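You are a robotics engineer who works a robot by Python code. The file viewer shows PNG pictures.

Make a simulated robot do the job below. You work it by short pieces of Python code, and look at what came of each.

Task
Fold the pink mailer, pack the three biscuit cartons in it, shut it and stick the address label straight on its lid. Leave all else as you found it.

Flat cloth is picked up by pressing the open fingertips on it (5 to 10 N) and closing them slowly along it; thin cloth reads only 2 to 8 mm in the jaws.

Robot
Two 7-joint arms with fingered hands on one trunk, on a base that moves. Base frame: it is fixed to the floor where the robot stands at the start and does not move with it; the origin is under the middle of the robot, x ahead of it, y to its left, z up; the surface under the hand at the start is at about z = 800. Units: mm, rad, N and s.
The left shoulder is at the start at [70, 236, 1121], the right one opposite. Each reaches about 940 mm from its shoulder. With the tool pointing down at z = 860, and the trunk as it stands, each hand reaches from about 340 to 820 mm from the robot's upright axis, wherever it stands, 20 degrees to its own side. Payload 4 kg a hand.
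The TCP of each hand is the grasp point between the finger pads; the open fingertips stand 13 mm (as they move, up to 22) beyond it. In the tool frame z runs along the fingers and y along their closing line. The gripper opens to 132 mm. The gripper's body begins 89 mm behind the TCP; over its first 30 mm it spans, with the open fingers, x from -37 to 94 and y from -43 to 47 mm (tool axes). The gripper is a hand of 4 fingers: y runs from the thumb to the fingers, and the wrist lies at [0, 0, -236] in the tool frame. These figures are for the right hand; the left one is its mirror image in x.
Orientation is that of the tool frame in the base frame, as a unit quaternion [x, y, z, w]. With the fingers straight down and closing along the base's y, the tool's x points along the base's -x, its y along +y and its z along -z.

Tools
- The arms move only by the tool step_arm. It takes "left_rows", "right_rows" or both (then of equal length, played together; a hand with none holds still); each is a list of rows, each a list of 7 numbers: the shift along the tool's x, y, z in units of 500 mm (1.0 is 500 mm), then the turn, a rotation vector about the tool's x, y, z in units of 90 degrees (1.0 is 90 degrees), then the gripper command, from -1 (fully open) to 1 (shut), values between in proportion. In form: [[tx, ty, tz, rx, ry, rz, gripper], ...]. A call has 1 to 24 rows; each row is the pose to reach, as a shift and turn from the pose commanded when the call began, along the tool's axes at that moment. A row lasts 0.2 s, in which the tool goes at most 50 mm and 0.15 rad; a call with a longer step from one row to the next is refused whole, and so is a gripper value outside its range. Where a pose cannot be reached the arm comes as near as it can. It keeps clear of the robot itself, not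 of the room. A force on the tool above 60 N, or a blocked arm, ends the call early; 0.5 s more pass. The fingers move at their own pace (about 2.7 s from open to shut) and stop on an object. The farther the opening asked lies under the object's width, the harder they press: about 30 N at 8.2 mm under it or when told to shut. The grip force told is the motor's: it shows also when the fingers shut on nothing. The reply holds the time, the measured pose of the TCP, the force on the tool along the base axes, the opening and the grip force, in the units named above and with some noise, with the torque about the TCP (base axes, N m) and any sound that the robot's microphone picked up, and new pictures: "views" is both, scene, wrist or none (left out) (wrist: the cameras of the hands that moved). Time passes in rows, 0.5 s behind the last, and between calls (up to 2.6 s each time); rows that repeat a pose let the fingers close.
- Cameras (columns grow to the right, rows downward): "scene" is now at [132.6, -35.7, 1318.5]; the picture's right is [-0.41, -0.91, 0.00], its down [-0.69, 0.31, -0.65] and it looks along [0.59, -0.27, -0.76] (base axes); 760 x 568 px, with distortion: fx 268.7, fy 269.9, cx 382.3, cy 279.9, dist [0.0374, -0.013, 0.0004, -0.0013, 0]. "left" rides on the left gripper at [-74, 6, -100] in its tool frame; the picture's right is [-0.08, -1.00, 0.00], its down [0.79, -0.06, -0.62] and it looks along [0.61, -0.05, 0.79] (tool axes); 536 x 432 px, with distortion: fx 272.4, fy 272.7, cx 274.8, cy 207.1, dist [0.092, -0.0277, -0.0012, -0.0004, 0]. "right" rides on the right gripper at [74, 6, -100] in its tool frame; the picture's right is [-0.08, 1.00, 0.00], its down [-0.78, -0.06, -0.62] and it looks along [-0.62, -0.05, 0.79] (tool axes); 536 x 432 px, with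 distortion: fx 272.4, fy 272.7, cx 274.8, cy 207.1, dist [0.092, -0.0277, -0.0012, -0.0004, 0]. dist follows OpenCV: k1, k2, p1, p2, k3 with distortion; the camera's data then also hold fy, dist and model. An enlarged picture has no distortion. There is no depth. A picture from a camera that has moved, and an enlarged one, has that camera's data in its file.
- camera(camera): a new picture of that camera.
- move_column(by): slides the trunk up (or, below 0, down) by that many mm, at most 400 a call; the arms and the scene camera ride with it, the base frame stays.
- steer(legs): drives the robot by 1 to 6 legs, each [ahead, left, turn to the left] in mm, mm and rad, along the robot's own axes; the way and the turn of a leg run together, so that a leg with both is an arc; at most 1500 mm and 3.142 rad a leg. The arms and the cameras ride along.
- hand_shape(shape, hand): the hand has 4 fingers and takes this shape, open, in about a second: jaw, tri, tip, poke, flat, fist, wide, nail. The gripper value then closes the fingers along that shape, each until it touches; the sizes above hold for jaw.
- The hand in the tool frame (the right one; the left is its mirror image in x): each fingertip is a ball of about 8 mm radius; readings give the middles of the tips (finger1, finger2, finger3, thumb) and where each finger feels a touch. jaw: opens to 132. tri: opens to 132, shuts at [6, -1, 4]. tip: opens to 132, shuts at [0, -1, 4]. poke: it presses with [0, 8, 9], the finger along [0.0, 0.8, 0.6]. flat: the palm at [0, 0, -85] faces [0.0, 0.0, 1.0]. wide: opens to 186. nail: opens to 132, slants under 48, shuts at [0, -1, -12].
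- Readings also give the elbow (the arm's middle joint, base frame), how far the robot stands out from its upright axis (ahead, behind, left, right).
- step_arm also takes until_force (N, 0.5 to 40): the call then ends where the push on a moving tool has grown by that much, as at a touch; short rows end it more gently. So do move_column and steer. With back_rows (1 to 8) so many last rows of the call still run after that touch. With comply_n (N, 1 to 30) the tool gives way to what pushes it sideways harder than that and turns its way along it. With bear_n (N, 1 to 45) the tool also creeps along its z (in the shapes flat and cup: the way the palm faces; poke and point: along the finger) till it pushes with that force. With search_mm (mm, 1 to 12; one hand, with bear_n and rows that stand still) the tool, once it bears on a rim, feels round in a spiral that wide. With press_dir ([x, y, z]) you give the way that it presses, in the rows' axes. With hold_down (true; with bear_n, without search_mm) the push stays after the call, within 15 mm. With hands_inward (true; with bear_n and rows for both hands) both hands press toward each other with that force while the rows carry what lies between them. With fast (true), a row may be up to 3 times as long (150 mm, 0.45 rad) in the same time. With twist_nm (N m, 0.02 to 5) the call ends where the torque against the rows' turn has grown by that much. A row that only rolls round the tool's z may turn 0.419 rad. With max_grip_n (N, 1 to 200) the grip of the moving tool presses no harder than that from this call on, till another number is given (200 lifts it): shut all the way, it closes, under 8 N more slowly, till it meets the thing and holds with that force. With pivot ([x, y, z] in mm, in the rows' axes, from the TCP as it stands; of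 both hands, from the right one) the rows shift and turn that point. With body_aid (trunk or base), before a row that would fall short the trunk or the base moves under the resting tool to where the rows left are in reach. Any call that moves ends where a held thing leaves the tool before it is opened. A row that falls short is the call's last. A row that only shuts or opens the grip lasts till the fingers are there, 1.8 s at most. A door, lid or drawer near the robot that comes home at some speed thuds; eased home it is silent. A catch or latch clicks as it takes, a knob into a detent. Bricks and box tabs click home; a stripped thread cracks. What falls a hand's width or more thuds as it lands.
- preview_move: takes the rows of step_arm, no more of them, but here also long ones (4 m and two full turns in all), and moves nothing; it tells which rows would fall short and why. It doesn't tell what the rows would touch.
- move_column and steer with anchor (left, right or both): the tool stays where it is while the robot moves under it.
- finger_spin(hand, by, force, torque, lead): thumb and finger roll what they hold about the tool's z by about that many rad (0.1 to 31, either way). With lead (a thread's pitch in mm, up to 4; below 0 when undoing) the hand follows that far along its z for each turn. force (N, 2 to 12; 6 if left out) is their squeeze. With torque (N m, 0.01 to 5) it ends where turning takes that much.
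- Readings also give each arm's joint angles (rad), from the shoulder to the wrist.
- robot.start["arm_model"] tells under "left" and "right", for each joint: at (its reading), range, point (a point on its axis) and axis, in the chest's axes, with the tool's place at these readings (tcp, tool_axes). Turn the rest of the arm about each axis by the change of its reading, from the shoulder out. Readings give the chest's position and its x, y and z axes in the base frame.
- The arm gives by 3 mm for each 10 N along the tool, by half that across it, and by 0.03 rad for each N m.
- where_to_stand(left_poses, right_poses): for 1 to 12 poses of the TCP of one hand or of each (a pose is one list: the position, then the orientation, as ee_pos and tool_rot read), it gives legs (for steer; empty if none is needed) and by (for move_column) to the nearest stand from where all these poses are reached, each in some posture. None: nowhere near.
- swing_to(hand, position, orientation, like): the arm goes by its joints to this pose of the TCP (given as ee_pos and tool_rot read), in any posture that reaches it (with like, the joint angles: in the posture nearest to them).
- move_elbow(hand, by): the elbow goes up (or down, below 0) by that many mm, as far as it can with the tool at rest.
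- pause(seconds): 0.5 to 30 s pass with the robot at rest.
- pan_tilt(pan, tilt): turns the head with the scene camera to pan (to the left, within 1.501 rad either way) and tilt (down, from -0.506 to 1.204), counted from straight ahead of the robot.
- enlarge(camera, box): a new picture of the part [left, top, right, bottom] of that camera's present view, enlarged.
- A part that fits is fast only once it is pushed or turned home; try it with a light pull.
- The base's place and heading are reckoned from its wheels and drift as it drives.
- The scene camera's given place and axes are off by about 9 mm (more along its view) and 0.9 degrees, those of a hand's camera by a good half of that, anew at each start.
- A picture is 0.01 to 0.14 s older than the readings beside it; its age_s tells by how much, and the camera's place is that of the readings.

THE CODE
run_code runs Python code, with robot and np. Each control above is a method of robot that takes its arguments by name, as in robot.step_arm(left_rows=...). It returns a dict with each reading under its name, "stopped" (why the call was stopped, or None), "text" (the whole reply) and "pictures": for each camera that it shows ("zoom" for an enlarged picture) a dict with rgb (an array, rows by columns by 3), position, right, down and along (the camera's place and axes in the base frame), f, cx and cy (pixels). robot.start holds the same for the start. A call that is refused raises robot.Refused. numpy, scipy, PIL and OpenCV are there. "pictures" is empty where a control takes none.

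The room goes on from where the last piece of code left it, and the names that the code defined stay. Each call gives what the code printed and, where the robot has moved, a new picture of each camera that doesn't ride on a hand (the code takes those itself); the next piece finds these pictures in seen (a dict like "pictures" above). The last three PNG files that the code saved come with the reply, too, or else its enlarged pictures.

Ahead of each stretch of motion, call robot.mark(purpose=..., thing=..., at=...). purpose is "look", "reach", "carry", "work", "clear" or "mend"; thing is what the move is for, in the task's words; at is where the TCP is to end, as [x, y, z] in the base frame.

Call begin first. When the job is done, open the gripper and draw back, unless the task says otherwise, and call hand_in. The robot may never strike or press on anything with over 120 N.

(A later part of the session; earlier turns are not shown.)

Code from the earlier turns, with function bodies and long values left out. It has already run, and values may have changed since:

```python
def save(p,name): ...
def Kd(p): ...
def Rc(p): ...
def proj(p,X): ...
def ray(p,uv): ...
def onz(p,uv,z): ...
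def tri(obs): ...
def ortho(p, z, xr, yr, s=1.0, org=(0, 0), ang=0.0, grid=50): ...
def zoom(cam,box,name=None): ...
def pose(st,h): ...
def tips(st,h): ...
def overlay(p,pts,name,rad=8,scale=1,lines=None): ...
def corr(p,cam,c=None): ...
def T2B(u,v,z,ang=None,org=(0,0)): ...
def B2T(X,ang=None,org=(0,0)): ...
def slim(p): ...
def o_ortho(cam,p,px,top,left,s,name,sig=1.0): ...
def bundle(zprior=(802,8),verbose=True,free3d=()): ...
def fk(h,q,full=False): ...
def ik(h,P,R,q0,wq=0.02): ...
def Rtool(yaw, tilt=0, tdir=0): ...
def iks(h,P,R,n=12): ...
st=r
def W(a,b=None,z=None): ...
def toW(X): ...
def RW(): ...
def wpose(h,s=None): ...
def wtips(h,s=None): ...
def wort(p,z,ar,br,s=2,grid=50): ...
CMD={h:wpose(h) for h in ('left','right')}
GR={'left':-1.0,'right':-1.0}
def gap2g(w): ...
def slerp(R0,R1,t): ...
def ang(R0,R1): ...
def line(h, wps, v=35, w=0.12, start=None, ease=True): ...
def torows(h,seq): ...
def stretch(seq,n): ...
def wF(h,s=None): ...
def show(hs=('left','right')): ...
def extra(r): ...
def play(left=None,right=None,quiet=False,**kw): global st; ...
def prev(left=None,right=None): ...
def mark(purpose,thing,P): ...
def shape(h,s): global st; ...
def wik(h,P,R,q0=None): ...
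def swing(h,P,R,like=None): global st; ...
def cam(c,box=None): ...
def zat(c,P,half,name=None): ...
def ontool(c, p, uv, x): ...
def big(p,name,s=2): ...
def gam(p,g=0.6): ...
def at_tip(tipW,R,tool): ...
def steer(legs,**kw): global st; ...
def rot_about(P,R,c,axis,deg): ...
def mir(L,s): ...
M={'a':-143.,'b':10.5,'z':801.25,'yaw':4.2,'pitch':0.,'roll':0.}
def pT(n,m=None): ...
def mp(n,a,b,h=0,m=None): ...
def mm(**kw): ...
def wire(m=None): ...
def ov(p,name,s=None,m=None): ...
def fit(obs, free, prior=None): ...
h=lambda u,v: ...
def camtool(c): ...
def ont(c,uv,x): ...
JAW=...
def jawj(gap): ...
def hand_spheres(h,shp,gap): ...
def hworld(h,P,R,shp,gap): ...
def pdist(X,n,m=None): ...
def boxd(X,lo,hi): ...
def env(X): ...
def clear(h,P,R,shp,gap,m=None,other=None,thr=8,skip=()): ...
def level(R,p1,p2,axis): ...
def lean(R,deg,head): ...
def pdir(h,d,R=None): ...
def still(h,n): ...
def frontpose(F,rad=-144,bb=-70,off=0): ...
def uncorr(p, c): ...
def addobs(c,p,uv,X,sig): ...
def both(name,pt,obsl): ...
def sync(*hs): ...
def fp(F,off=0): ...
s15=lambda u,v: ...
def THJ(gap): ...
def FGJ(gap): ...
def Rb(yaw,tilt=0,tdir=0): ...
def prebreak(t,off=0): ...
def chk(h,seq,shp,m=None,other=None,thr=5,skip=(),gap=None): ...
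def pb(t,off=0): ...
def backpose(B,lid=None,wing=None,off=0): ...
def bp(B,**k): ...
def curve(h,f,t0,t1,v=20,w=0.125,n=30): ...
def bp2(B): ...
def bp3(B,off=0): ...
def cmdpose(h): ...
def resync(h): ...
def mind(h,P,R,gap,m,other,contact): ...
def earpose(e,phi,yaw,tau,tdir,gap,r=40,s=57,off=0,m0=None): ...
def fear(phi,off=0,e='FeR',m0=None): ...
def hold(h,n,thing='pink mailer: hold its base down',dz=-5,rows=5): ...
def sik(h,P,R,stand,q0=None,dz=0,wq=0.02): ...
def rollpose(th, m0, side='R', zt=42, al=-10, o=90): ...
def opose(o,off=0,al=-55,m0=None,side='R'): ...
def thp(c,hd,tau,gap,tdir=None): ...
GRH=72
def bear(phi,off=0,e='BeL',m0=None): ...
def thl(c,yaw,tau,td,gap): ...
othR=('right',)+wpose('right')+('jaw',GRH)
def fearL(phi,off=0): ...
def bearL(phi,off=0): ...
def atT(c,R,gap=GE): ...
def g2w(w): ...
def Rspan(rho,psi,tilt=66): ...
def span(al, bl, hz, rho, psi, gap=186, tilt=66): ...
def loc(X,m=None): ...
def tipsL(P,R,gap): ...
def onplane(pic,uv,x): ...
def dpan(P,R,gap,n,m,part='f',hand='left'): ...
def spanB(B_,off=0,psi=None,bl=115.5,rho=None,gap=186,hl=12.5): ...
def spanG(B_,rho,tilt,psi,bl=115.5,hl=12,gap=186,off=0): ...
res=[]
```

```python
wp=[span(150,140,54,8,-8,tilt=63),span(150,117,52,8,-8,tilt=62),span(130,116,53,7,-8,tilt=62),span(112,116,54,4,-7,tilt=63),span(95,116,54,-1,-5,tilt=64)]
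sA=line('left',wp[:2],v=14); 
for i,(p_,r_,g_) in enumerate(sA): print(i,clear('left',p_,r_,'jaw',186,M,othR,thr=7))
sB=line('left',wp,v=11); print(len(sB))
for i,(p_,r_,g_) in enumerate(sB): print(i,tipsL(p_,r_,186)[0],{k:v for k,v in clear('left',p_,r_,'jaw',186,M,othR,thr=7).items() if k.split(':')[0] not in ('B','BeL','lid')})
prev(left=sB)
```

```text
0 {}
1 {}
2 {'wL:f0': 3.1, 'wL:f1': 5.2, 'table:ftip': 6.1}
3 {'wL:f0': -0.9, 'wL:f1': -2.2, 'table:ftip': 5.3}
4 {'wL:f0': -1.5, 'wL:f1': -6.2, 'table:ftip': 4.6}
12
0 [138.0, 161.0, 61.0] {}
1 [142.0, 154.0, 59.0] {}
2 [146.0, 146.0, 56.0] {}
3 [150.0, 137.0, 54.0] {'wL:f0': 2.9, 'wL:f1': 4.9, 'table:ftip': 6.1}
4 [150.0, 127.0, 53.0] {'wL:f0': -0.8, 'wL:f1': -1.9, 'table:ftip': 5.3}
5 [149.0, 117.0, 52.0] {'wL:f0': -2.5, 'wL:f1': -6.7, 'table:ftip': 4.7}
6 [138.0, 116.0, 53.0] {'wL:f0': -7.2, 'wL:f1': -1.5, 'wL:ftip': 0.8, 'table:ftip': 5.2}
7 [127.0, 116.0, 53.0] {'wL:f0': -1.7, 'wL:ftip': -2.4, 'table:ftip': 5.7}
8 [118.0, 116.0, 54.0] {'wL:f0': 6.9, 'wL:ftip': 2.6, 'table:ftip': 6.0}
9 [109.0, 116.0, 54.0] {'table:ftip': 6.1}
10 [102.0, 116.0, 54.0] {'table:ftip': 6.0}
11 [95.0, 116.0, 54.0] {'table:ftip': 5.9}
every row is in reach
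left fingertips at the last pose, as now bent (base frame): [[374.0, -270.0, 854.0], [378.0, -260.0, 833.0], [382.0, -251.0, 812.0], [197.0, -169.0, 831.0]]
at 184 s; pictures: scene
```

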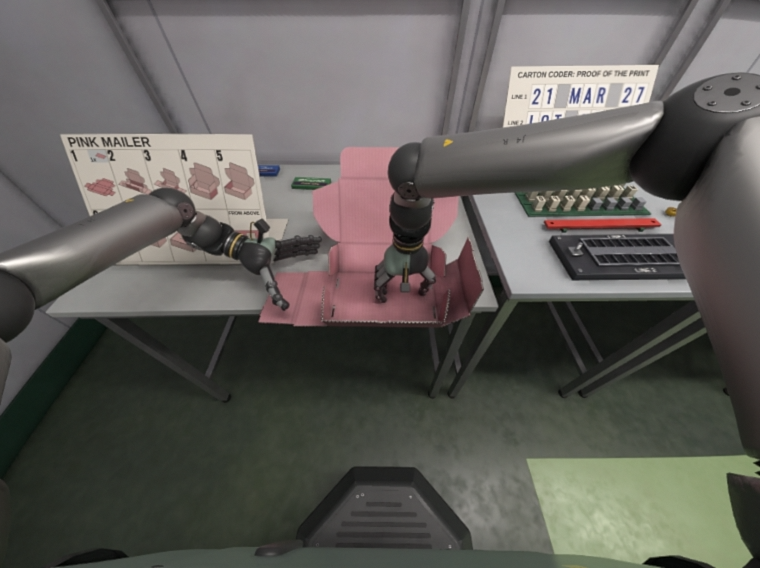

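```python
def simB(seq,B0=51.4):
    Bc=B0
    for p_,r_,g_ in seq:
        X,r,N=hworld('left',p_,r_,'jaw',186); k=np.char.startswith(N,'f')
        def f(B_): 
            m=mm(B=B_); return min(((pdist(X[k],n,m)-r[k]).min(),n) for n in ('B','lid','wL'))
        while Bc>B0 and f(Bc-0.5)[0]>0: Bc-=0.5
        while f(Bc)[0]<0 and Bc<120: Bc+=0.5
        print(tipsL(p_,r_,186)[0],Bc,f(Bc)[1],round(f(Bc)[0],1))
wp=[span(146,140,53,8,-10,tilt=58),span(144,128,51,8,-10,tilt=56),span(135,119,51,7,-10,tilt=56),span(124,115,52,6,-9,tilt=58),span(110,115.5,53,3,-7,tilt=61),span(95,116,54,-1,-5,tilt=64)]
simB(line('left',wp,v=5))
for w_ in wp: print({k:v for k,v in clear('left',w_[0],w_[1],'jaw',186,M,othR,thr=25).items() if k.split(':')[0] in ('card','table')})
```

```text
[136.0, 164.0, 62.0] 51.4 wL 12.3
[137.0, 161.0, 60.0] 51.4 wL 10.4
[139.0, 157.0, 59.0] 51.4 wL 9.2
[141.0, 152.0, 58.0] 51.4 wL 8.6
[143.0, 148.0, 56.0] 51.4 wL 7.7
[144.0, 144.0, 54.0] 51.4 wL 6.2
[146.0, 139.0, 53.0] 51.4 wL 3.2
[145.0, 134.0, 52.0] 51.4 wL 1.0
[144.0, 130.0, 51.0] 52.9 wL 0.2
[142.0, 126.0, 51.0] 55.4 wL 0.0
[138.0, 122.0, 51.0] 58.4 wL 0.2
[135.0, 119.0, 51.0] 61.4 wL 0.3
[131.0, 118.0, 51.0] 62.9 wL 0.1
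[127.0, 116.0, 52.0] 64.4 wL 0.1
[123.0, 115.0, 52.0] 65.4 wL 0.2
[119.0, 115.0, 52.0] 65.4 B 0.2
[115.0, 115.0, 53.0] 68.9 B 0.5
[111.0, 115.0, 53.0] 71.9 B 0.3
[108.0, 116.0, 53.0] 74.9 B 0.2
[105.0, 116.0, 53.0] 77.9 B 0.0
[101.0, 116.0, 54.0] 81.4 B 0.4
[98.0, 116.0, 54.0] 84.4 B 0.3
[95.0, 116.0, 54.0] 87.4 B 0.3
{'table:f0': 12.7, 'table:f1': 20.2, 'table:ftip': 7.0}
{'table:f0': 11.8, 'table:f1': 19.7, 'table:ftip': 5.9}
{'table:f0': 11.7, 'table:f1': 19.5, 'table:ftip': 5.9}
{'table:f0': 11.6, 'table:f1': 18.8, 'table:ftip': 6.1}
{'table:f0': 10.8, 'table:f1': 16.9, 'table:ftip': 5.9}
{'table:block': 24.6, 'table:f0': 10.0, 'table:f1': 14.6, 'table:ftip': 5.9}
at 184 s; pictures: none, as the robot has not moved
```

```python
seq=line('left',wp,v=8); print(len(seq))
mark('work','pink mailer: bring the back wall upright',seq[-1][0])
play(left=seq,until_force=7)
p=cam('left'); ov(p,'ovl.png',m=mm(B=87))
q=zat('scene',mp('base',0,100,40),120); ov(q,'ovz.png',m=mm(B=87))
```

```text
14
  >> left_touch: [[-24.3, 92.4, -14.8], -, -, -] | right_still pressing with: 26 | right_touch: [[23.4, 46.0, 14.0], [0.8, 45.5, 13.9], [-21.7, 46.4, 13.9], [0.8, -52.3, 12.7]] | left joints allow a turn about the tool's z of: [5.76, -0.873]
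left P [-163.5  129.8  826.2] err [ 0.3  1.3 -0.9] rerr 0.5 F [2.2 2.1 1.5] gap 184.5 gf 0.1 q [1.154, 0.972, -1.37, 1.571, -0.824, 0.737, 2.206]
    tips [[-64.5, 121.3, 853.4], [-61.6, 132.0, 833.0], [-61.5, 142.1, 812.7], [-263.8, 152.3, 831.2]]
at 188 s; pictures: scene, ovl.png, ovz.png
```

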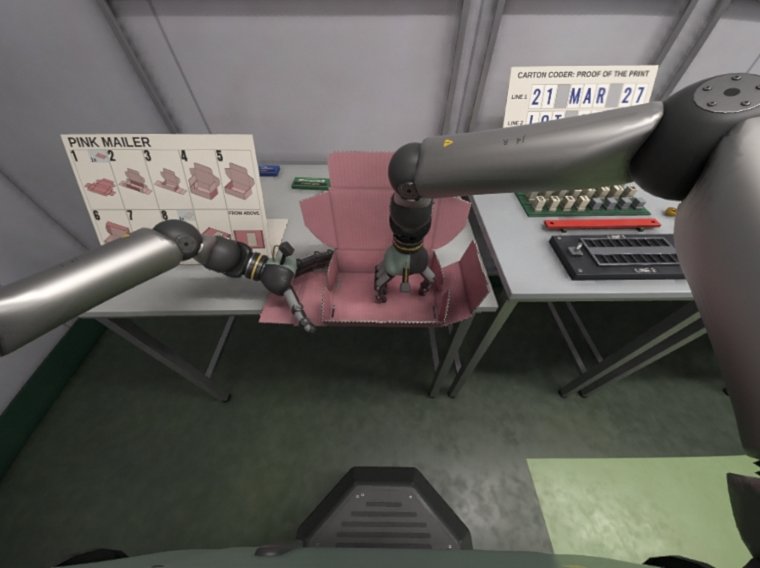

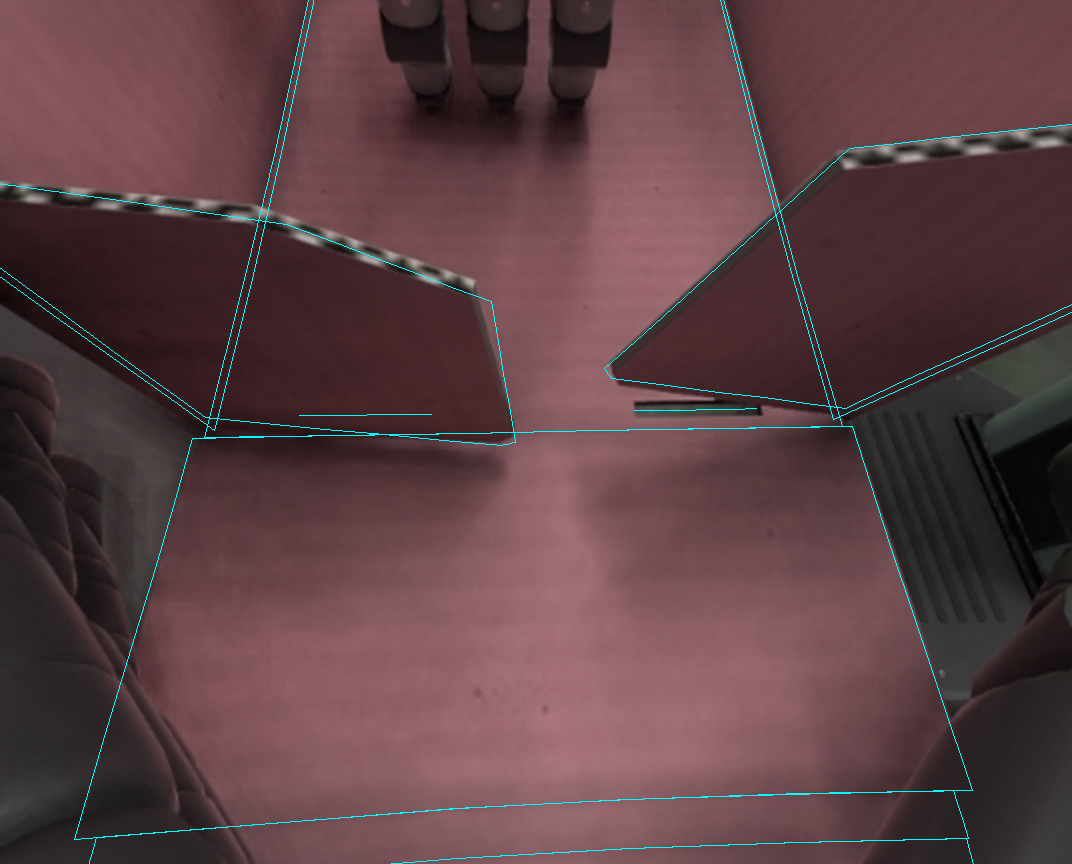

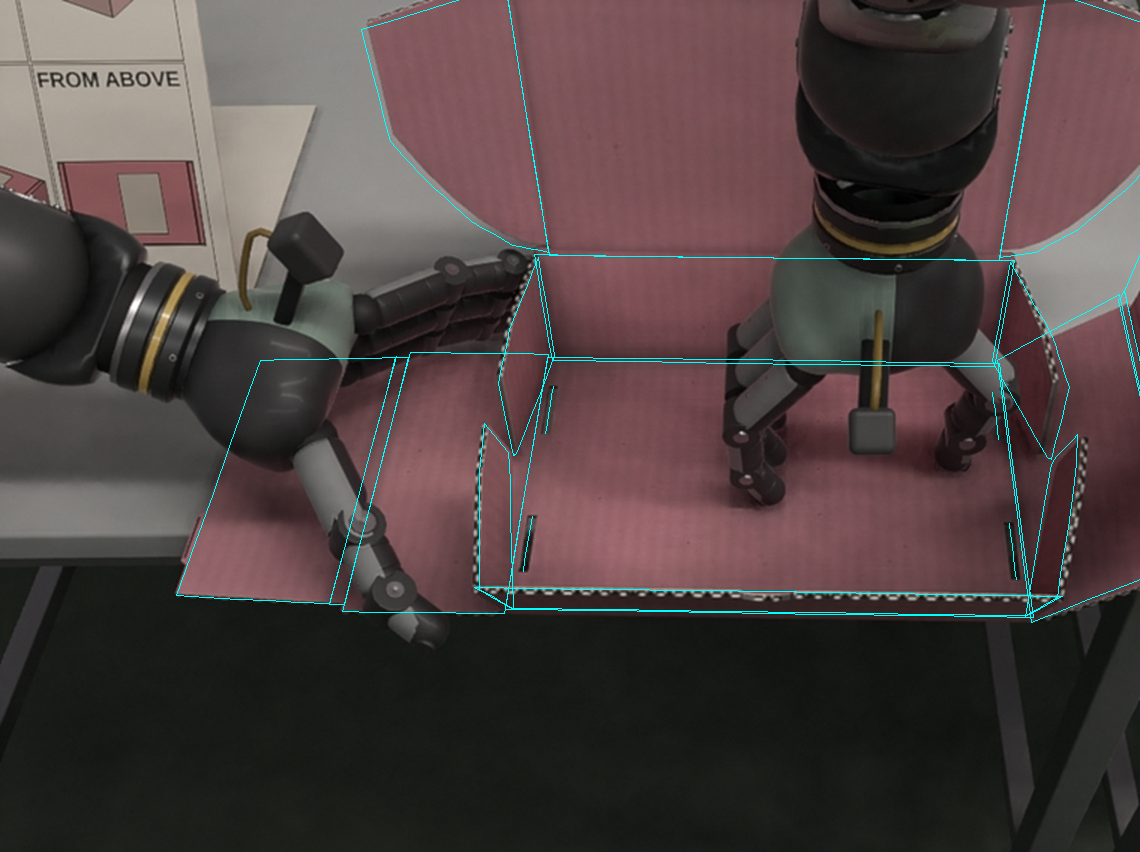

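```python
M.update(B=86)
JAW[186]=((101.5,-12),(87,-31.5),(64.5,-56),(-101.5,-14.5),(-93,-33),(-71.5,-56))
wp=[span(95,115,54,-2,-1,tilt=64),span(95,114.5,54,-2,3.2,tilt=64)]
for w_ in wp: print(tipsL(w_[0],w_[1],186),clear('left',w_[0],w_[1],'jaw',186,M,othR,thr=6))
s1=line('left',wp,v=6,w=0.04)
w2=span(93,112.5,54.5,-1.2,3.2,173,tilt=64); print(tipsL(w2[0],w2[1],173),clear('left',w2[0],w2[1],'jaw',173,mm(F=80,B=87),othR,thr=6))
s2=line('left',[w2],v=2,start=s1[-1]); print(len(s1),len(s2))
mark('work','pink mailer: bring the front wall upright too',w2[0])
play(left=s1+s2+[s2[-1]]*2); print(st['left_fingertips'])
p=cam('left'); ov(p,'ovl.png',m=mm(B=87,F=80))
q=zat('scene',mp('base',0,100,40),120); ov(q,'ovz.png',m=mm(B=87,F=80))
```

```text
[[95.0, 115.0, 54.0], [96.0, 125.0, 33.0], [97.0, 135.0, 13.0], [-107.0, 131.0, 27.0]] {'B:f0': -2.8, 'B:ftip': -0.3, 'BeL:f0': -2.1, 'BeL:ftip': 0.2, 'table:ftip': 5.9}
[[95.0, 114.0, 54.0], [95.0, 125.0, 33.0], [95.0, 135.0, 13.0], [-108.0, 115.0, 27.0]] {'F:th0': 1.7, 'F:thtip': 3.4, 'B:f0': -3.9, 'B:ftip': -0.6, 'FeL:th0': 2.3, 'FeL:thtip': 3.9, 'BeL:f0': -3.2, 'BeL:f1': 4.0, 'BeL:ftip': -0.1, 'table:ftip': 5.9}
[[93.0, 113.0, 54.0], [93.0, 123.0, 34.0], [93.0, 133.0, 13.0], [-97.0, 114.0, 31.0]] {'F:th0': 0.7, 'F:th1': 5.7, 'F:thtip': 2.1, 'B:f0': -4.2, 'B:ftip': -1.0, 'FeL:th0': 1.3, 'FeL:thtip': 2.7, 'BeL:f0': -3.6, 'BeL:f1': 3.7, 'BeL:ftip': -0.1}
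5 4
  >> left_mean force: [0.74, 1.16, -0.49] | left_touch: [[-25.2, 89.5, -14.8], -, -, [-2.8, -86.0, -15.9]] | right_mean force: [-1.09, 0.94, 27.02] | right_still pressing with: 26 | right_touch: [[23.5, 46.2, 12.9], [1.0, 44.8, 14.0], [-22.3, 45.6, 14.0], [1.7, -51.5, 13.5]] | left joints allow a turn about the tool's z of: [5.76, -0.698]
left P [-159.6  115.7  829.8] err [0.3 0.3 0.2] rerr 0.4 F [ 1.4  2.4 -0.1] gap 177.5 gf 7.1 q [1.047, 1.025, -1.279, 1.702, -0.693, 0.583, 2.361]
    tips [[-61.2, 119.8, 856.4], [-65.0, 126.8, 834.7], [-65.3, 136.1, 813.9], [-256.3, 120.6, 832.5]]
[[-23.1, 98.9, -9.5], [-0.4, 95.1, -6.7], [22.4, 95.0, -6.1], [0.5, -96.2, -11.1]]
at 191 s; pictures: scene, ovl.png, ovz.png
```

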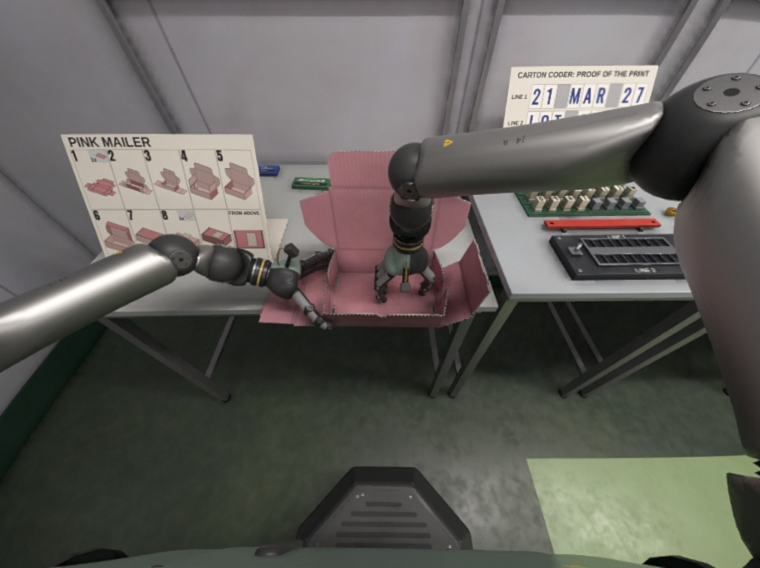

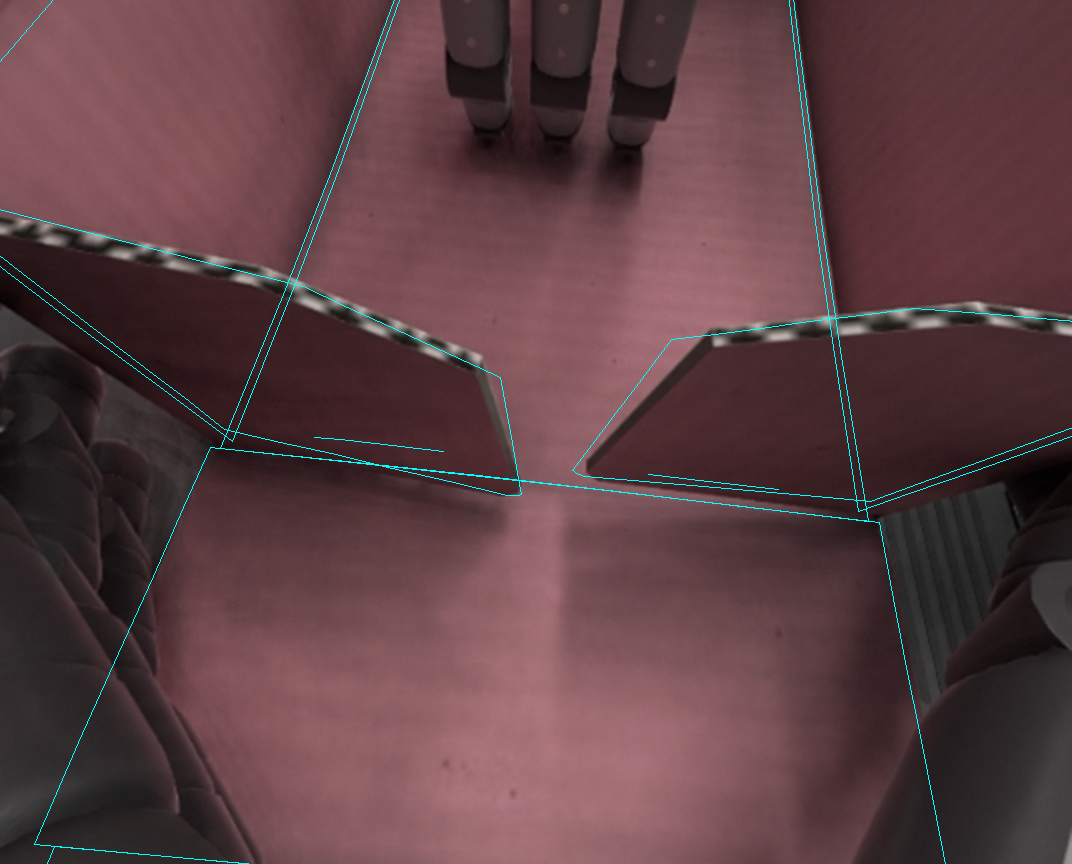

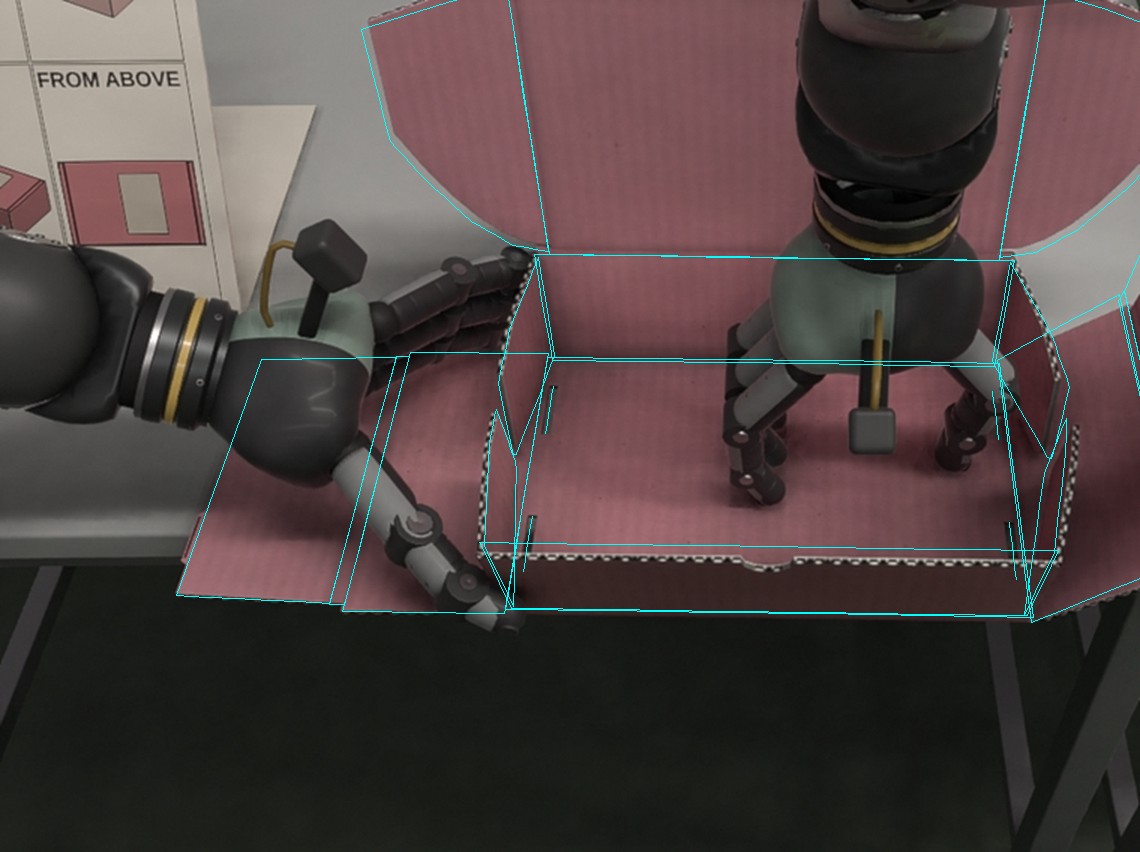

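```python
w3=span(87.5,110,55,1.5,3.2,161,tilt=64); print(w3[0],tipsL(w3[0],w3[1],161),clear('left',w3[0],w3[1],'jaw',161,mm(F=90,B=90),othR,thr=6))
s3=line('left',[w3],v=1.5,w=0.012); print(len(s3))
play(left=s3+[s3[-1]]*2); print(st['left_fingertips'])
p=cam('left'); ov(p,'ovl.png',m=mm(B=90,F=90))
q=zat('scene',mp('base',0,0,40),130); ov(q,'ovz.png',m=mm(B=90,F=90))
```

```text
[-160.6  116.7  836.1] [[87.0, 110.0, 55.0], [86.0, 120.0, 34.0], [85.0, 130.0, 14.0], [-92.0, 112.0, 40.0]] {'F:th0': 1.8, 'F:th1': 4.9, 'F:thtip': 3.1, 'B:f0': -5.4, 'B:f1': 4.3, 'B:ftip': -2.8, 'FeL:th0': 2.5, 'FeL:th1': 5.5, 'FeL:thtip': 4.1, 'BeL:f0': -4.8, 'BeL:f1': 2.6, 'BeL:ftip': -1.5, 'wL:f0': 5.0, 'wL:f1': 4.5, 'oL:ftip': 5.1}
6
  >> left_mean force: [1.89, 4.39, -2.72] | left_touch: [[-23.4, 79.0, -11.4], [-1.0, 82.0, -0.1], -, [-0.9, -77.7, -11.2]] | right_mean force: [-1.44, 0.14, 26.96] | right_still pressing with: 26 | right_touch: [[24.4, 46.0, 12.4], [0.8, 44.8, 14.4], [-21.8, 45.4, 13.5], [0.7, -52.3, 12.7]] | left joints allow a turn about the tool's z of: [5.76, -0.698]
left P [-159.   117.9  834.9] err [ 1.6  1.2 -1.2] rerr 0.8 F [ 1.2  4.5 -1.9] gap 163.0 gf 9.3 q [1.059, 1.025, -1.269, 1.698, -0.721, 0.593, 2.4]
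    tips [[-70.5, 116.9, 855.5], [-73.5, 126.1, 834.7], [-79.8, 133.1, 812.6], [-246.5, 115.8, 838.6]]
[[-23.2, 87.8, -3.7], [-0.3, 85.9, -3.1], [22.9, 80.5, -0.1], [-0.1, -87.5, -4.0]]
at 193 s; pictures: scene, ovl.png, ovz.png
```

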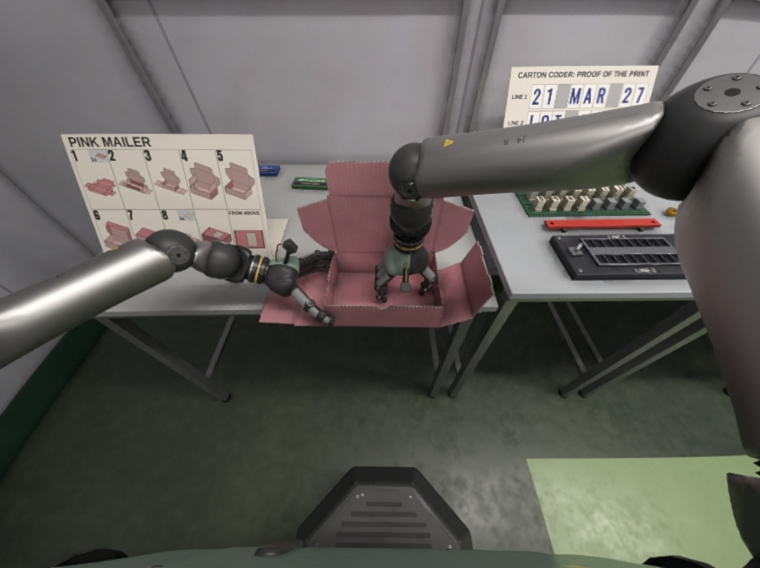

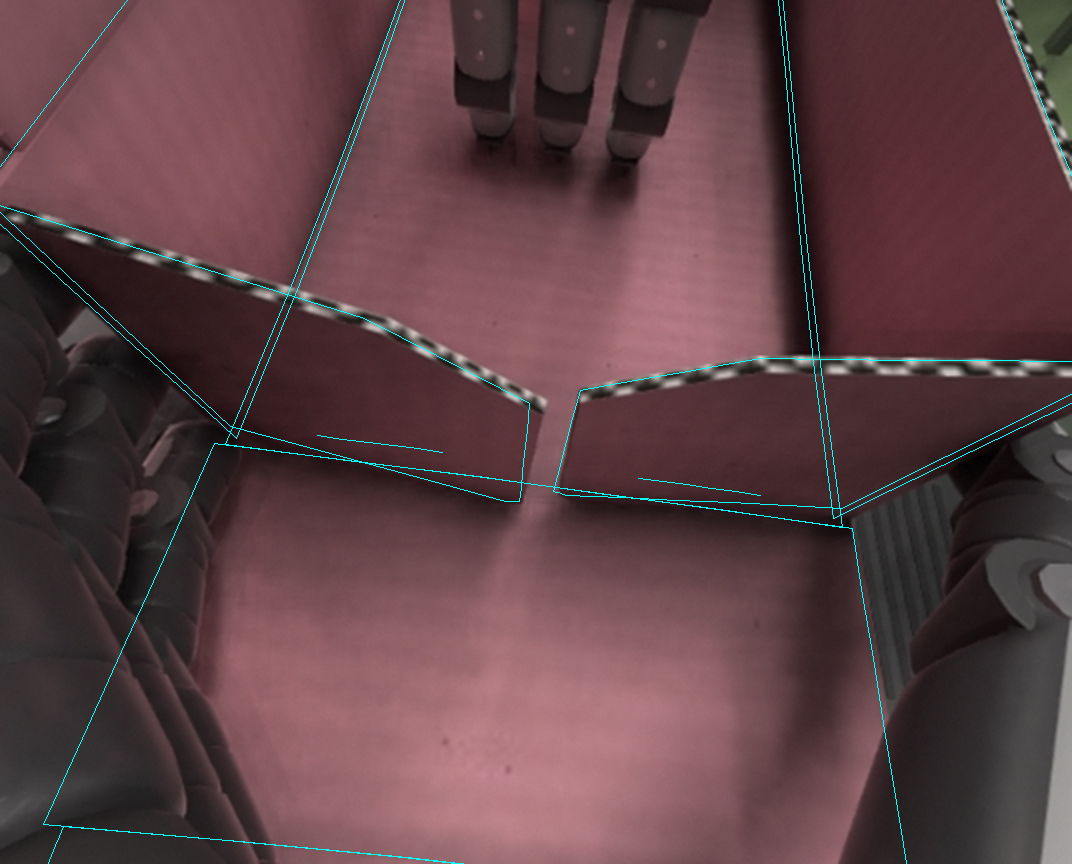

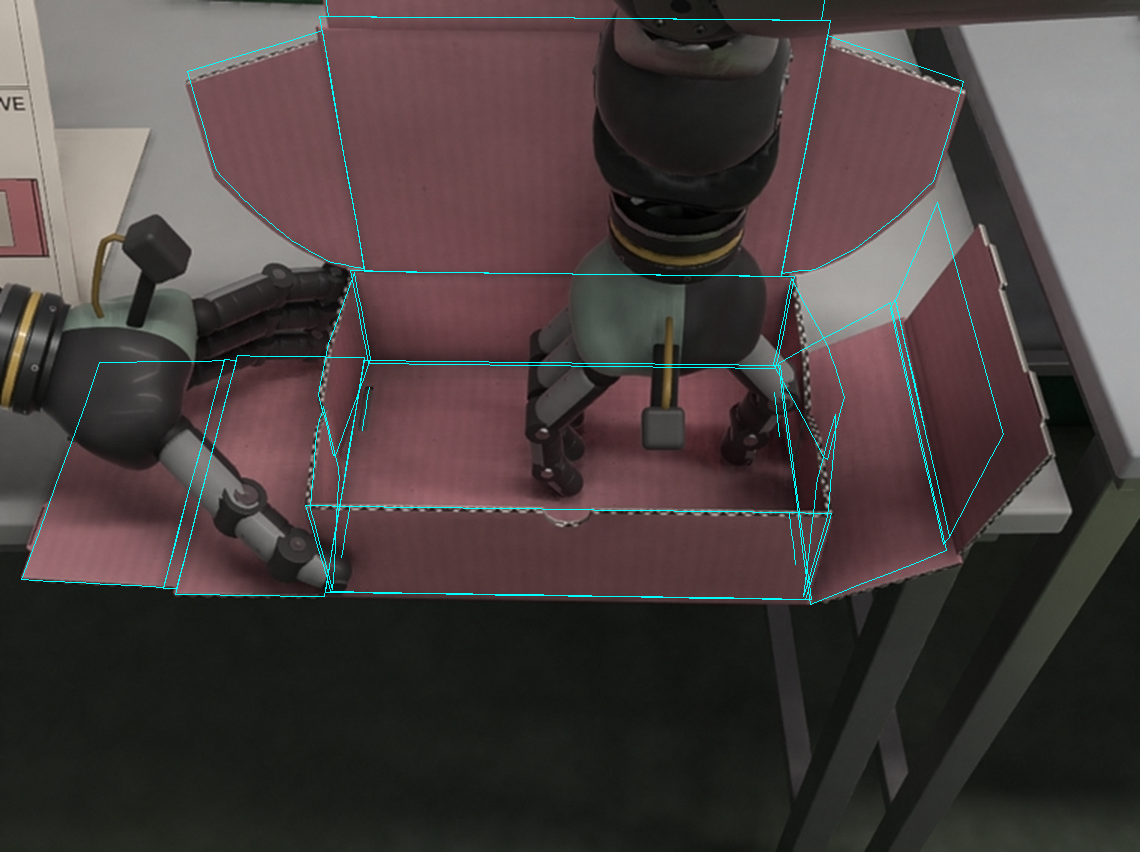

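```python
M.update(F=89,B=91,FeR=87,BeR=88,oR=33,lid=0.5)
fit([(q,s15(962,553),'oR',-81,-198),(q,s15(900,318),'oR',81,-198),(q,s15(1052,455),'iR',-74,-278),(q,s15(980,226),'iR',74,-278)],['oR','sR'])
othL=('left',)+wpose('left')+('jaw',163)
AL=-12
def raisep(o,off=0,al=AL,side='R',m0=None):
    s=1 if side=='R' else -1
    m=dict(m0 or M); m['o'+side]=o; r=np.interp(o,[33,90],[52,43]); gap=np.interp(o,[33,65,90],[122,112,96])
    c=mp('o'+side,al,-s*(122.5+r),-9.5-off,m); R=Rb(s*90,np.interp(o,[33,90],[70,62]),s*90)
    return at_tip(c,R,THJ(gap)),R,gap2g(gap)
def rollm(th,side='R',m0=None,o=90):
    m=dict(m0 or M); m['o'+side]=o; s_=min(90,th-np.interp(th,[40,100],[7,14])); m['s'+side]=s_; m['i'+side]=th-s_; return m
def rollp(th,side='R',m0=None,al=AL,o=90.5):
    s=1 if side=='R' else -1; m=rollm(th,side,m0,o)
    zt=np.interp(th,[60,125],[43,33]); r=np.interp(th,[130,180],[56,42])
    T=mp('o'+side,al,-s*(122.5+zt),-9.5,m); Fp=mp('i'+side,al,-s*(205+r),-9.5,m)
    d=Fp-T; gap=np.linalg.norm(d)-18; hd=m['yaw']+s*90
    u=np.array([np.cos(np.radians(hd)),np.sin(np.radians(hd)),0]); tau=np.degrees(np.arctan2(d[2],d@u))
    R=Rtool(hd,tau,hd); return at_tip(T,R,THJ(max(gap,0))),R,gap2g(gap)
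for o in (33,45,60,75,90):
    P_,R_,g_=raisep(o); print(o,P_.round(0),clear('right',P_,R_,'jaw',(1-g_)*66,mm(oR=o),othL,thr=12))
for th in (43,60,90,110,130,150,165,180):
    P_,R_,g_=rollp(th); print(th,P_.round(0),round((1-g_)*66),round(np.degrees(np.arccos(-R_[2,2]))),clear('right',P_,R_,'jaw',(1-g_)*66,rollm(th),othL,thr=6))
resync('right'); PR,RR=CMD['right']
wp=[(PR+[0,0,25],RR,GR['right']),(PR+[-8,0,95],lean(RR,6,90),gap2g(80)),thp((-235,-120,905),90,25,95),thp((-265,-152,875),90,52,110),thp((-268,-165,835),90,68,122),raisep(32,5,al=-100),raisep(32,5,al=-55),raisep(32,4)]
seq=line('right',wp,v=30,w=0.135); print(len(seq))
chk('right',seq,'jaw',M,othL,thr=9)
```

```text
{'oR': 32.2, 'sR': 35.0}
res mm [-1.4  5.   1.3 -0.6  0.1  0.1  0.1 -1.2]
33 [-171. -145.  890.] {'oR:th0': 3.0, 'oR:th1': 3.5, 'oR:thtip': 0.2, 'sR:th0': 4.7, 'sR:th1': 3.8, 'iR:th0': 10.6, 'iR:th1': 7.7}
45 [-171. -138.  896.] {'oR:th0': 4.8, 'oR:th1': 8.6, 'oR:thtip': 0.3, 'sR:th0': 9.3, 'sR:th1': 8.8}
60 [-171. -126.  901.] {'oR:th0': 6.8, 'oR:thtip': 0.3}
75 [-171. -114.  901.] {'FeR:thtip': 11.1, 'oR:th0': 8.5, 'oR:thtip': 0.2, 'iR:f0': 6.5, 'iR:f1': 11.2, 'iR:ftip': 7.4}
90 [-171. -103.  897.] {'FeR:th0': 9.1, 'FeR:thtip': -0.3, 'BeR:thtip': 8.5, 'oR:th0': 9.7, 'oR:thtip': 0.2, 'iR:ftip': 2.3}
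43 [-171. -106.  890.] 79 62 {'FeR:thtip': -0.7, 'oR:thtip': -0.1, 'iR:ftip': -1.4}
60 [-171.  -99.  884.] 76 51 {'FeR:thtip': -0.7, 'oR:thtip': -0.1, 'iR:ftip': -1.2}
90 [-171.  -91.  867.] 69 33 {'FeR:thtip': -0.6, 'oR:thtip': -0.1, 'iR:ftip': -0.8}
110 [-171.  -90.  855.] 61 22 {'FeR:thtip': -0.6, 'oR:thtip': -0.1, 'iR:ftip': -0.5}
130 [-171.  -93.  845.] 49 11 {'FeR:th0': 5.7, 'FeR:thtip': -0.6, 'oR:thtip': -0.0, 'iR:ftip': -0.2}
150 [-171. -100.  840.] 33 3 {'FeR:th0': 5.2, 'FeR:thtip': -0.6, 'oR:th0': 5.8, 'oR:thtip': -0.0, 'iR:ftip': 0.0}
165 [-171. -106.  838.] 20 1 {'FeR:th0': 5.3, 'FeR:thtip': -0.6, 'oR:th0': 5.8, 'oR:thtip': -0.0, 'iR:ftip': 0.2}
180 [-171. -112.  838.] 8 1 {'FeR:th0': 5.9, 'FeR:thtip': -0.6, 'oR:thtip': -0.0, 'iR:ftip': 0.5}
19
  right 0 [-151.5  -42.8  823.3] {'base:ftip': 8.1, 'base:thtip': 8.8, 'lid:block': -1.6, 'BeR:th1': 4.4}
  right 1 [-153.1  -42.8  843.1] {'lid:block': -0.5, 'BeR:th1': 7.6}
  right 2 [-155.5  -42.8  863.8] {'lid:block': 1.3, 'tuck:block': 1.5}
  right 3 [-158.   -42.8  885.8] {'lid:block': 4.0, 'tuck:block': 3.4}
  right 15 [-231.5 -148.2  884.6] {'oR:th0': 8.0, 'oR:th1': 8.2, 'oR:thtip': 5.4, 'sR:th1': 8.5}
  right 16 [-210.7 -148.3  884.7] {'oR:th0': 7.9, 'oR:th1': 8.2, 'oR:thtip': 5.3, 'sR:th1': 8.5}
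  right 17 [-190.8 -148.1  885.1] {'oR:th0': 7.5, 'oR:th1': 7.7, 'oR:thtip': 4.9, 'sR:th0': 8.9, 'sR:th1': 8.0}
  right 18 [-171.5 -147.9  885.4] {'oR:th0': 7.0, 'oR:th1': 7.3, 'oR:thtip': 4.4, 'sR:th0': 8.5, 'sR:th1': 7.6}
at 193 s; pictures: scene
```

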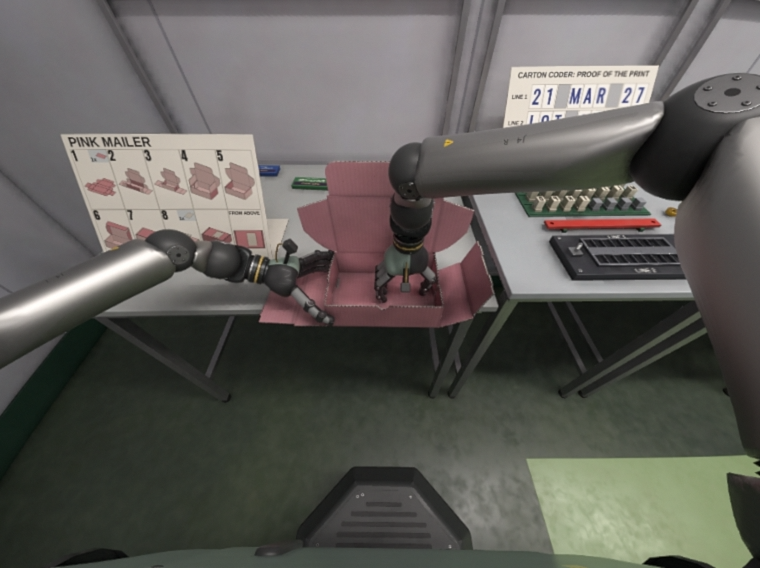

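```python
wp=[(PR+[0,0,18],RR,GR['right']),(PR+[-14,0,45],RR,GR['right']),(PR+[-25,0,98],lean(RR,6,90),gap2g(80)),thp((-235,-120,905),90,25,95),thp((-265,-152,875),90,52,110),thp((-268,-165,835),90,68,122),raisep(32,5,al=-100)]
seq=line('right',wp,v=28,w=0.135); print(len(seq))
chk('right',seq,'jaw',M,othL,thr=9)
Lk=[(CMD['left'][0]+np.array([0,1.2,-1.5])*min(1,(i+1)/2),CMD['left'][1],GR['left']) for i in range(len(seq))]
mark('reach','pink mailer: right side wall',raisep(32,4)[0])
play(left=Lk,right=seq); print(st['left_fingertips'])
p=cam('right'); ov(p,'ovr.png')
q=zat('scene',mp('base',0,0,40),130); ov(q,'ovz.png')
```

```text
16
  right 0 [-151.5  -42.8  821.5] {'base:ftip': 6.4, 'base:thtip': 7.0, 'lid:block': -1.6, 'BeR:th1': 3.8, 'table:ftip': 8.9}
  right 1 [-159.7  -42.8  837.8] {'lid:block': 6.2, 'BeR:th1': 8.7}
  >> left_touch: [[-23.7, 79.6, -7.8], -, -, [-0.7, -79.0, -8.5]] | left joints allow a turn about the tool's z of: [5.76, -0.698] | right joints allow a turn about the tool's z of: [2.094, -4.014]
left P [-159.6  118.   835. ] err [1.  0.1 0.4] rerr 0.5 F [ 0.5  0.2 -0.6] gap 159.1 gf 0.7 q [1.058, 1.028, -1.269, 1.702, -0.723, 0.6, 2.395]
    tips [[-70.7, 115.9, 854.8], [-72.5, 126.0, 834.8], [-75.1, 134.4, 813.5], [-249.5, 117.5, 839.7]]
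right P [-258.4 -146.1  886.1] err [1.1 2.1 1.5] rerr 0.2 F [ 0.4  0.5 -0.3] gap 120.7 gf 0.1 q [1.477, 1.347, -1.84, 2.044, -0.358, 0.719, 0.956]
    tips [[-281.1, -117.4, 948.3], [-259.0, -118.1, 949.6], [-234.8, -117.6, 949.1], [-258.6, -166.9, 817.8]]
[[-22.7, 88.2, -3.0], [-0.3, 87.4, -3.4], [22.7, 85.8, -1.8], [-0.4, -89.9, -5.4]]
at 197 s; pictures: scene, ovr.png, ovz.png
```

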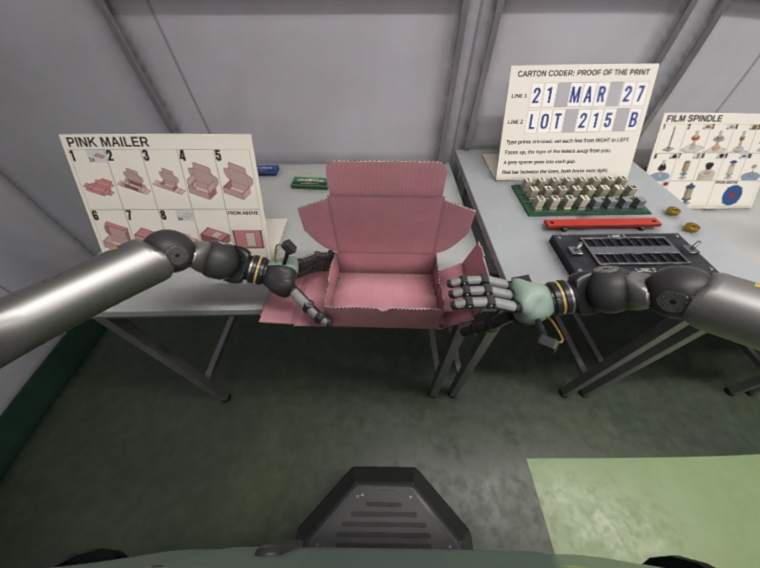

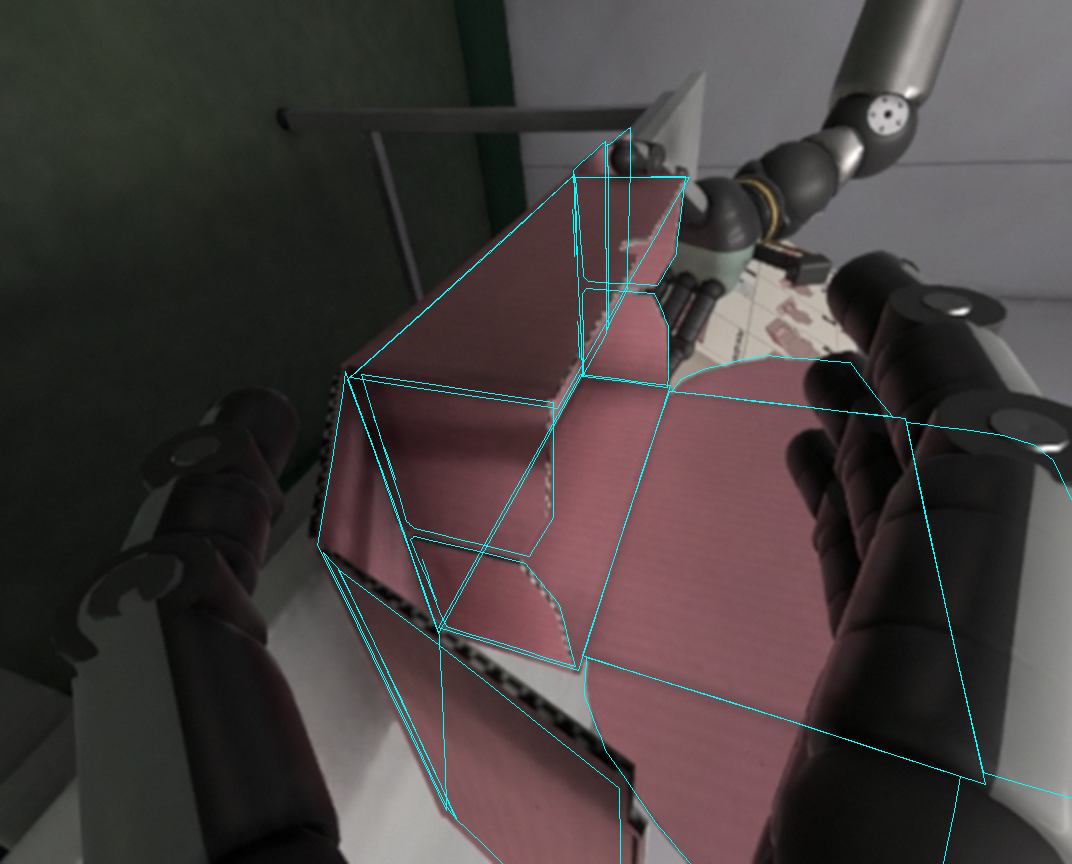

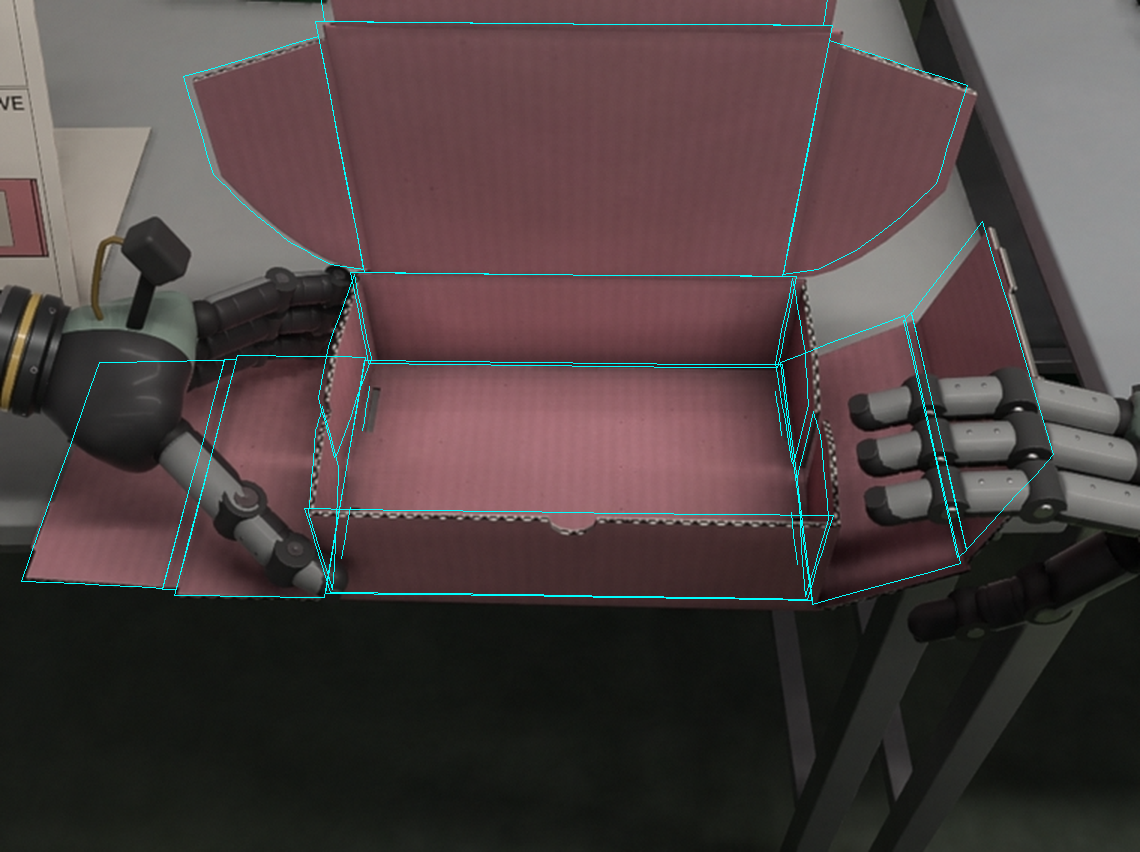

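```python
fit([(q,s15(836,524),'F',-154.5,-120),(q,s15(311,513),'F',-154.5,120),(q,s15(803,280),'B',154,-120),(q,s15(357,275),'B',154,120),(q,s15(178,596),'oL',-81,198),(q,s15(27,579),'iL',-74,278),
     (q,s15(842,33),'lid',309.5,-112.5),(q,s15(323,26),'lid',309.5,112.5),(p,h(344,366),'oR',-81,-122.5),(p,h(313,537),'oR',-81,-198),(p,h(634,767),'iR',-74,-278),(p,h(548,404),'F',-154.5,-120),(p,h(441,812),'oR',81,-198)],['a','b','yaw','F','B','oR','sR'])
s1=line('right',[raisep(31,5,al=-55),raisep(31,4)],v=22)
s2=curve('right',raisep,33,60,v=8); 
s1=line('right',[raisep(31,5,al=-55),raisep(31,4)],v=22); 
chk('right',s1,'jaw',M,othL,thr=4)
play(right=s1,quiet=True); print(wF('right'),st.get('right_touch'))
seq=curve('right',raisep,33,66,v=7); print(len(seq))
mark('work','pink mailer: raise the right side wall',raisep(90)[0])
play(right=seq); show(['left']); print(st.get('left_touch'))
p=cam('right'); ov(p,'ovr.png',m=mm(oR=66))
q=zat('scene',mp('base',0,0,40),130); ov(q,'ovz.png',m=mm(oR=66))
```

```text
{'a': -161.0, 'b': 2.7, 'yaw': -0.8, 'F': 88.4, 'B': 91.5, 'oR': 33.0, 'sR': 36.7}
res mm [ 1.  -0.3 -1.4 -0.6  0.3  1.1 -0.4 -0.4  0.1 -0.3 -0.9  0.4 -0.2 -0.2 -0.4 -0.1 -1.5  0.1 -0.3  0.6  0.   0.   2.  -0.8  1.   1.5]
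  >> left_touch: [[-24.5, 79.6, -7.9], -, -, [-0.8, -78.7, -9.8]] | right joints allow a turn about the tool's z of: [2.094, -4.189]
[-1.  -0.2  0.9] None
6
  >> left_touch: [[-24.1, 81.0, -10.8], [-1.2, 82.1, 0.3], -, [-0.5, -79.6, -14.1]] | right_touch: [-, -, -, [0.0, -57.5, 8.9]] | right joints allow a turn about the tool's z of: [2.094, -4.189]
right P [-173.8 -126.3  900.9] err [ 0.9 -2.7 -0.6] rerr 0.3 F [-0.7 -3.5 -1.3] gap 110.7 gf 0.0 q [1.595, 1.127, -1.84, 1.84, -0.414, 0.717, 1.061]
    tips [[-195.8, -94.0, 955.4], [-173.2, -94.0, 954.8], [-150.1, -95.4, 954.9], [-173.8, -148.4, 842.7]]
left P [-160.4  119.7  834.5] err [ 0.2  1.8 -0.1] rerr 0.2 F [ 0.8  2.9 -0.2] gap 159.7 gf 0.5 q [1.061, 1.033, -1.265, 1.703, -0.726, 0.606, 2.4]
    tips [[-70.6, 117.4, 855.1], [-72.5, 126.6, 833.0], [-75.9, 135.9, 812.7], [-250.7, 120.6, 839.0]]
[[-24.1, 81.0, -10.8], [-1.2, 82.1, 0.3], None, [-0.5, -79.6, -14.1]]
at 200 s; pictures: scene, ovr.png, ovz.png
```

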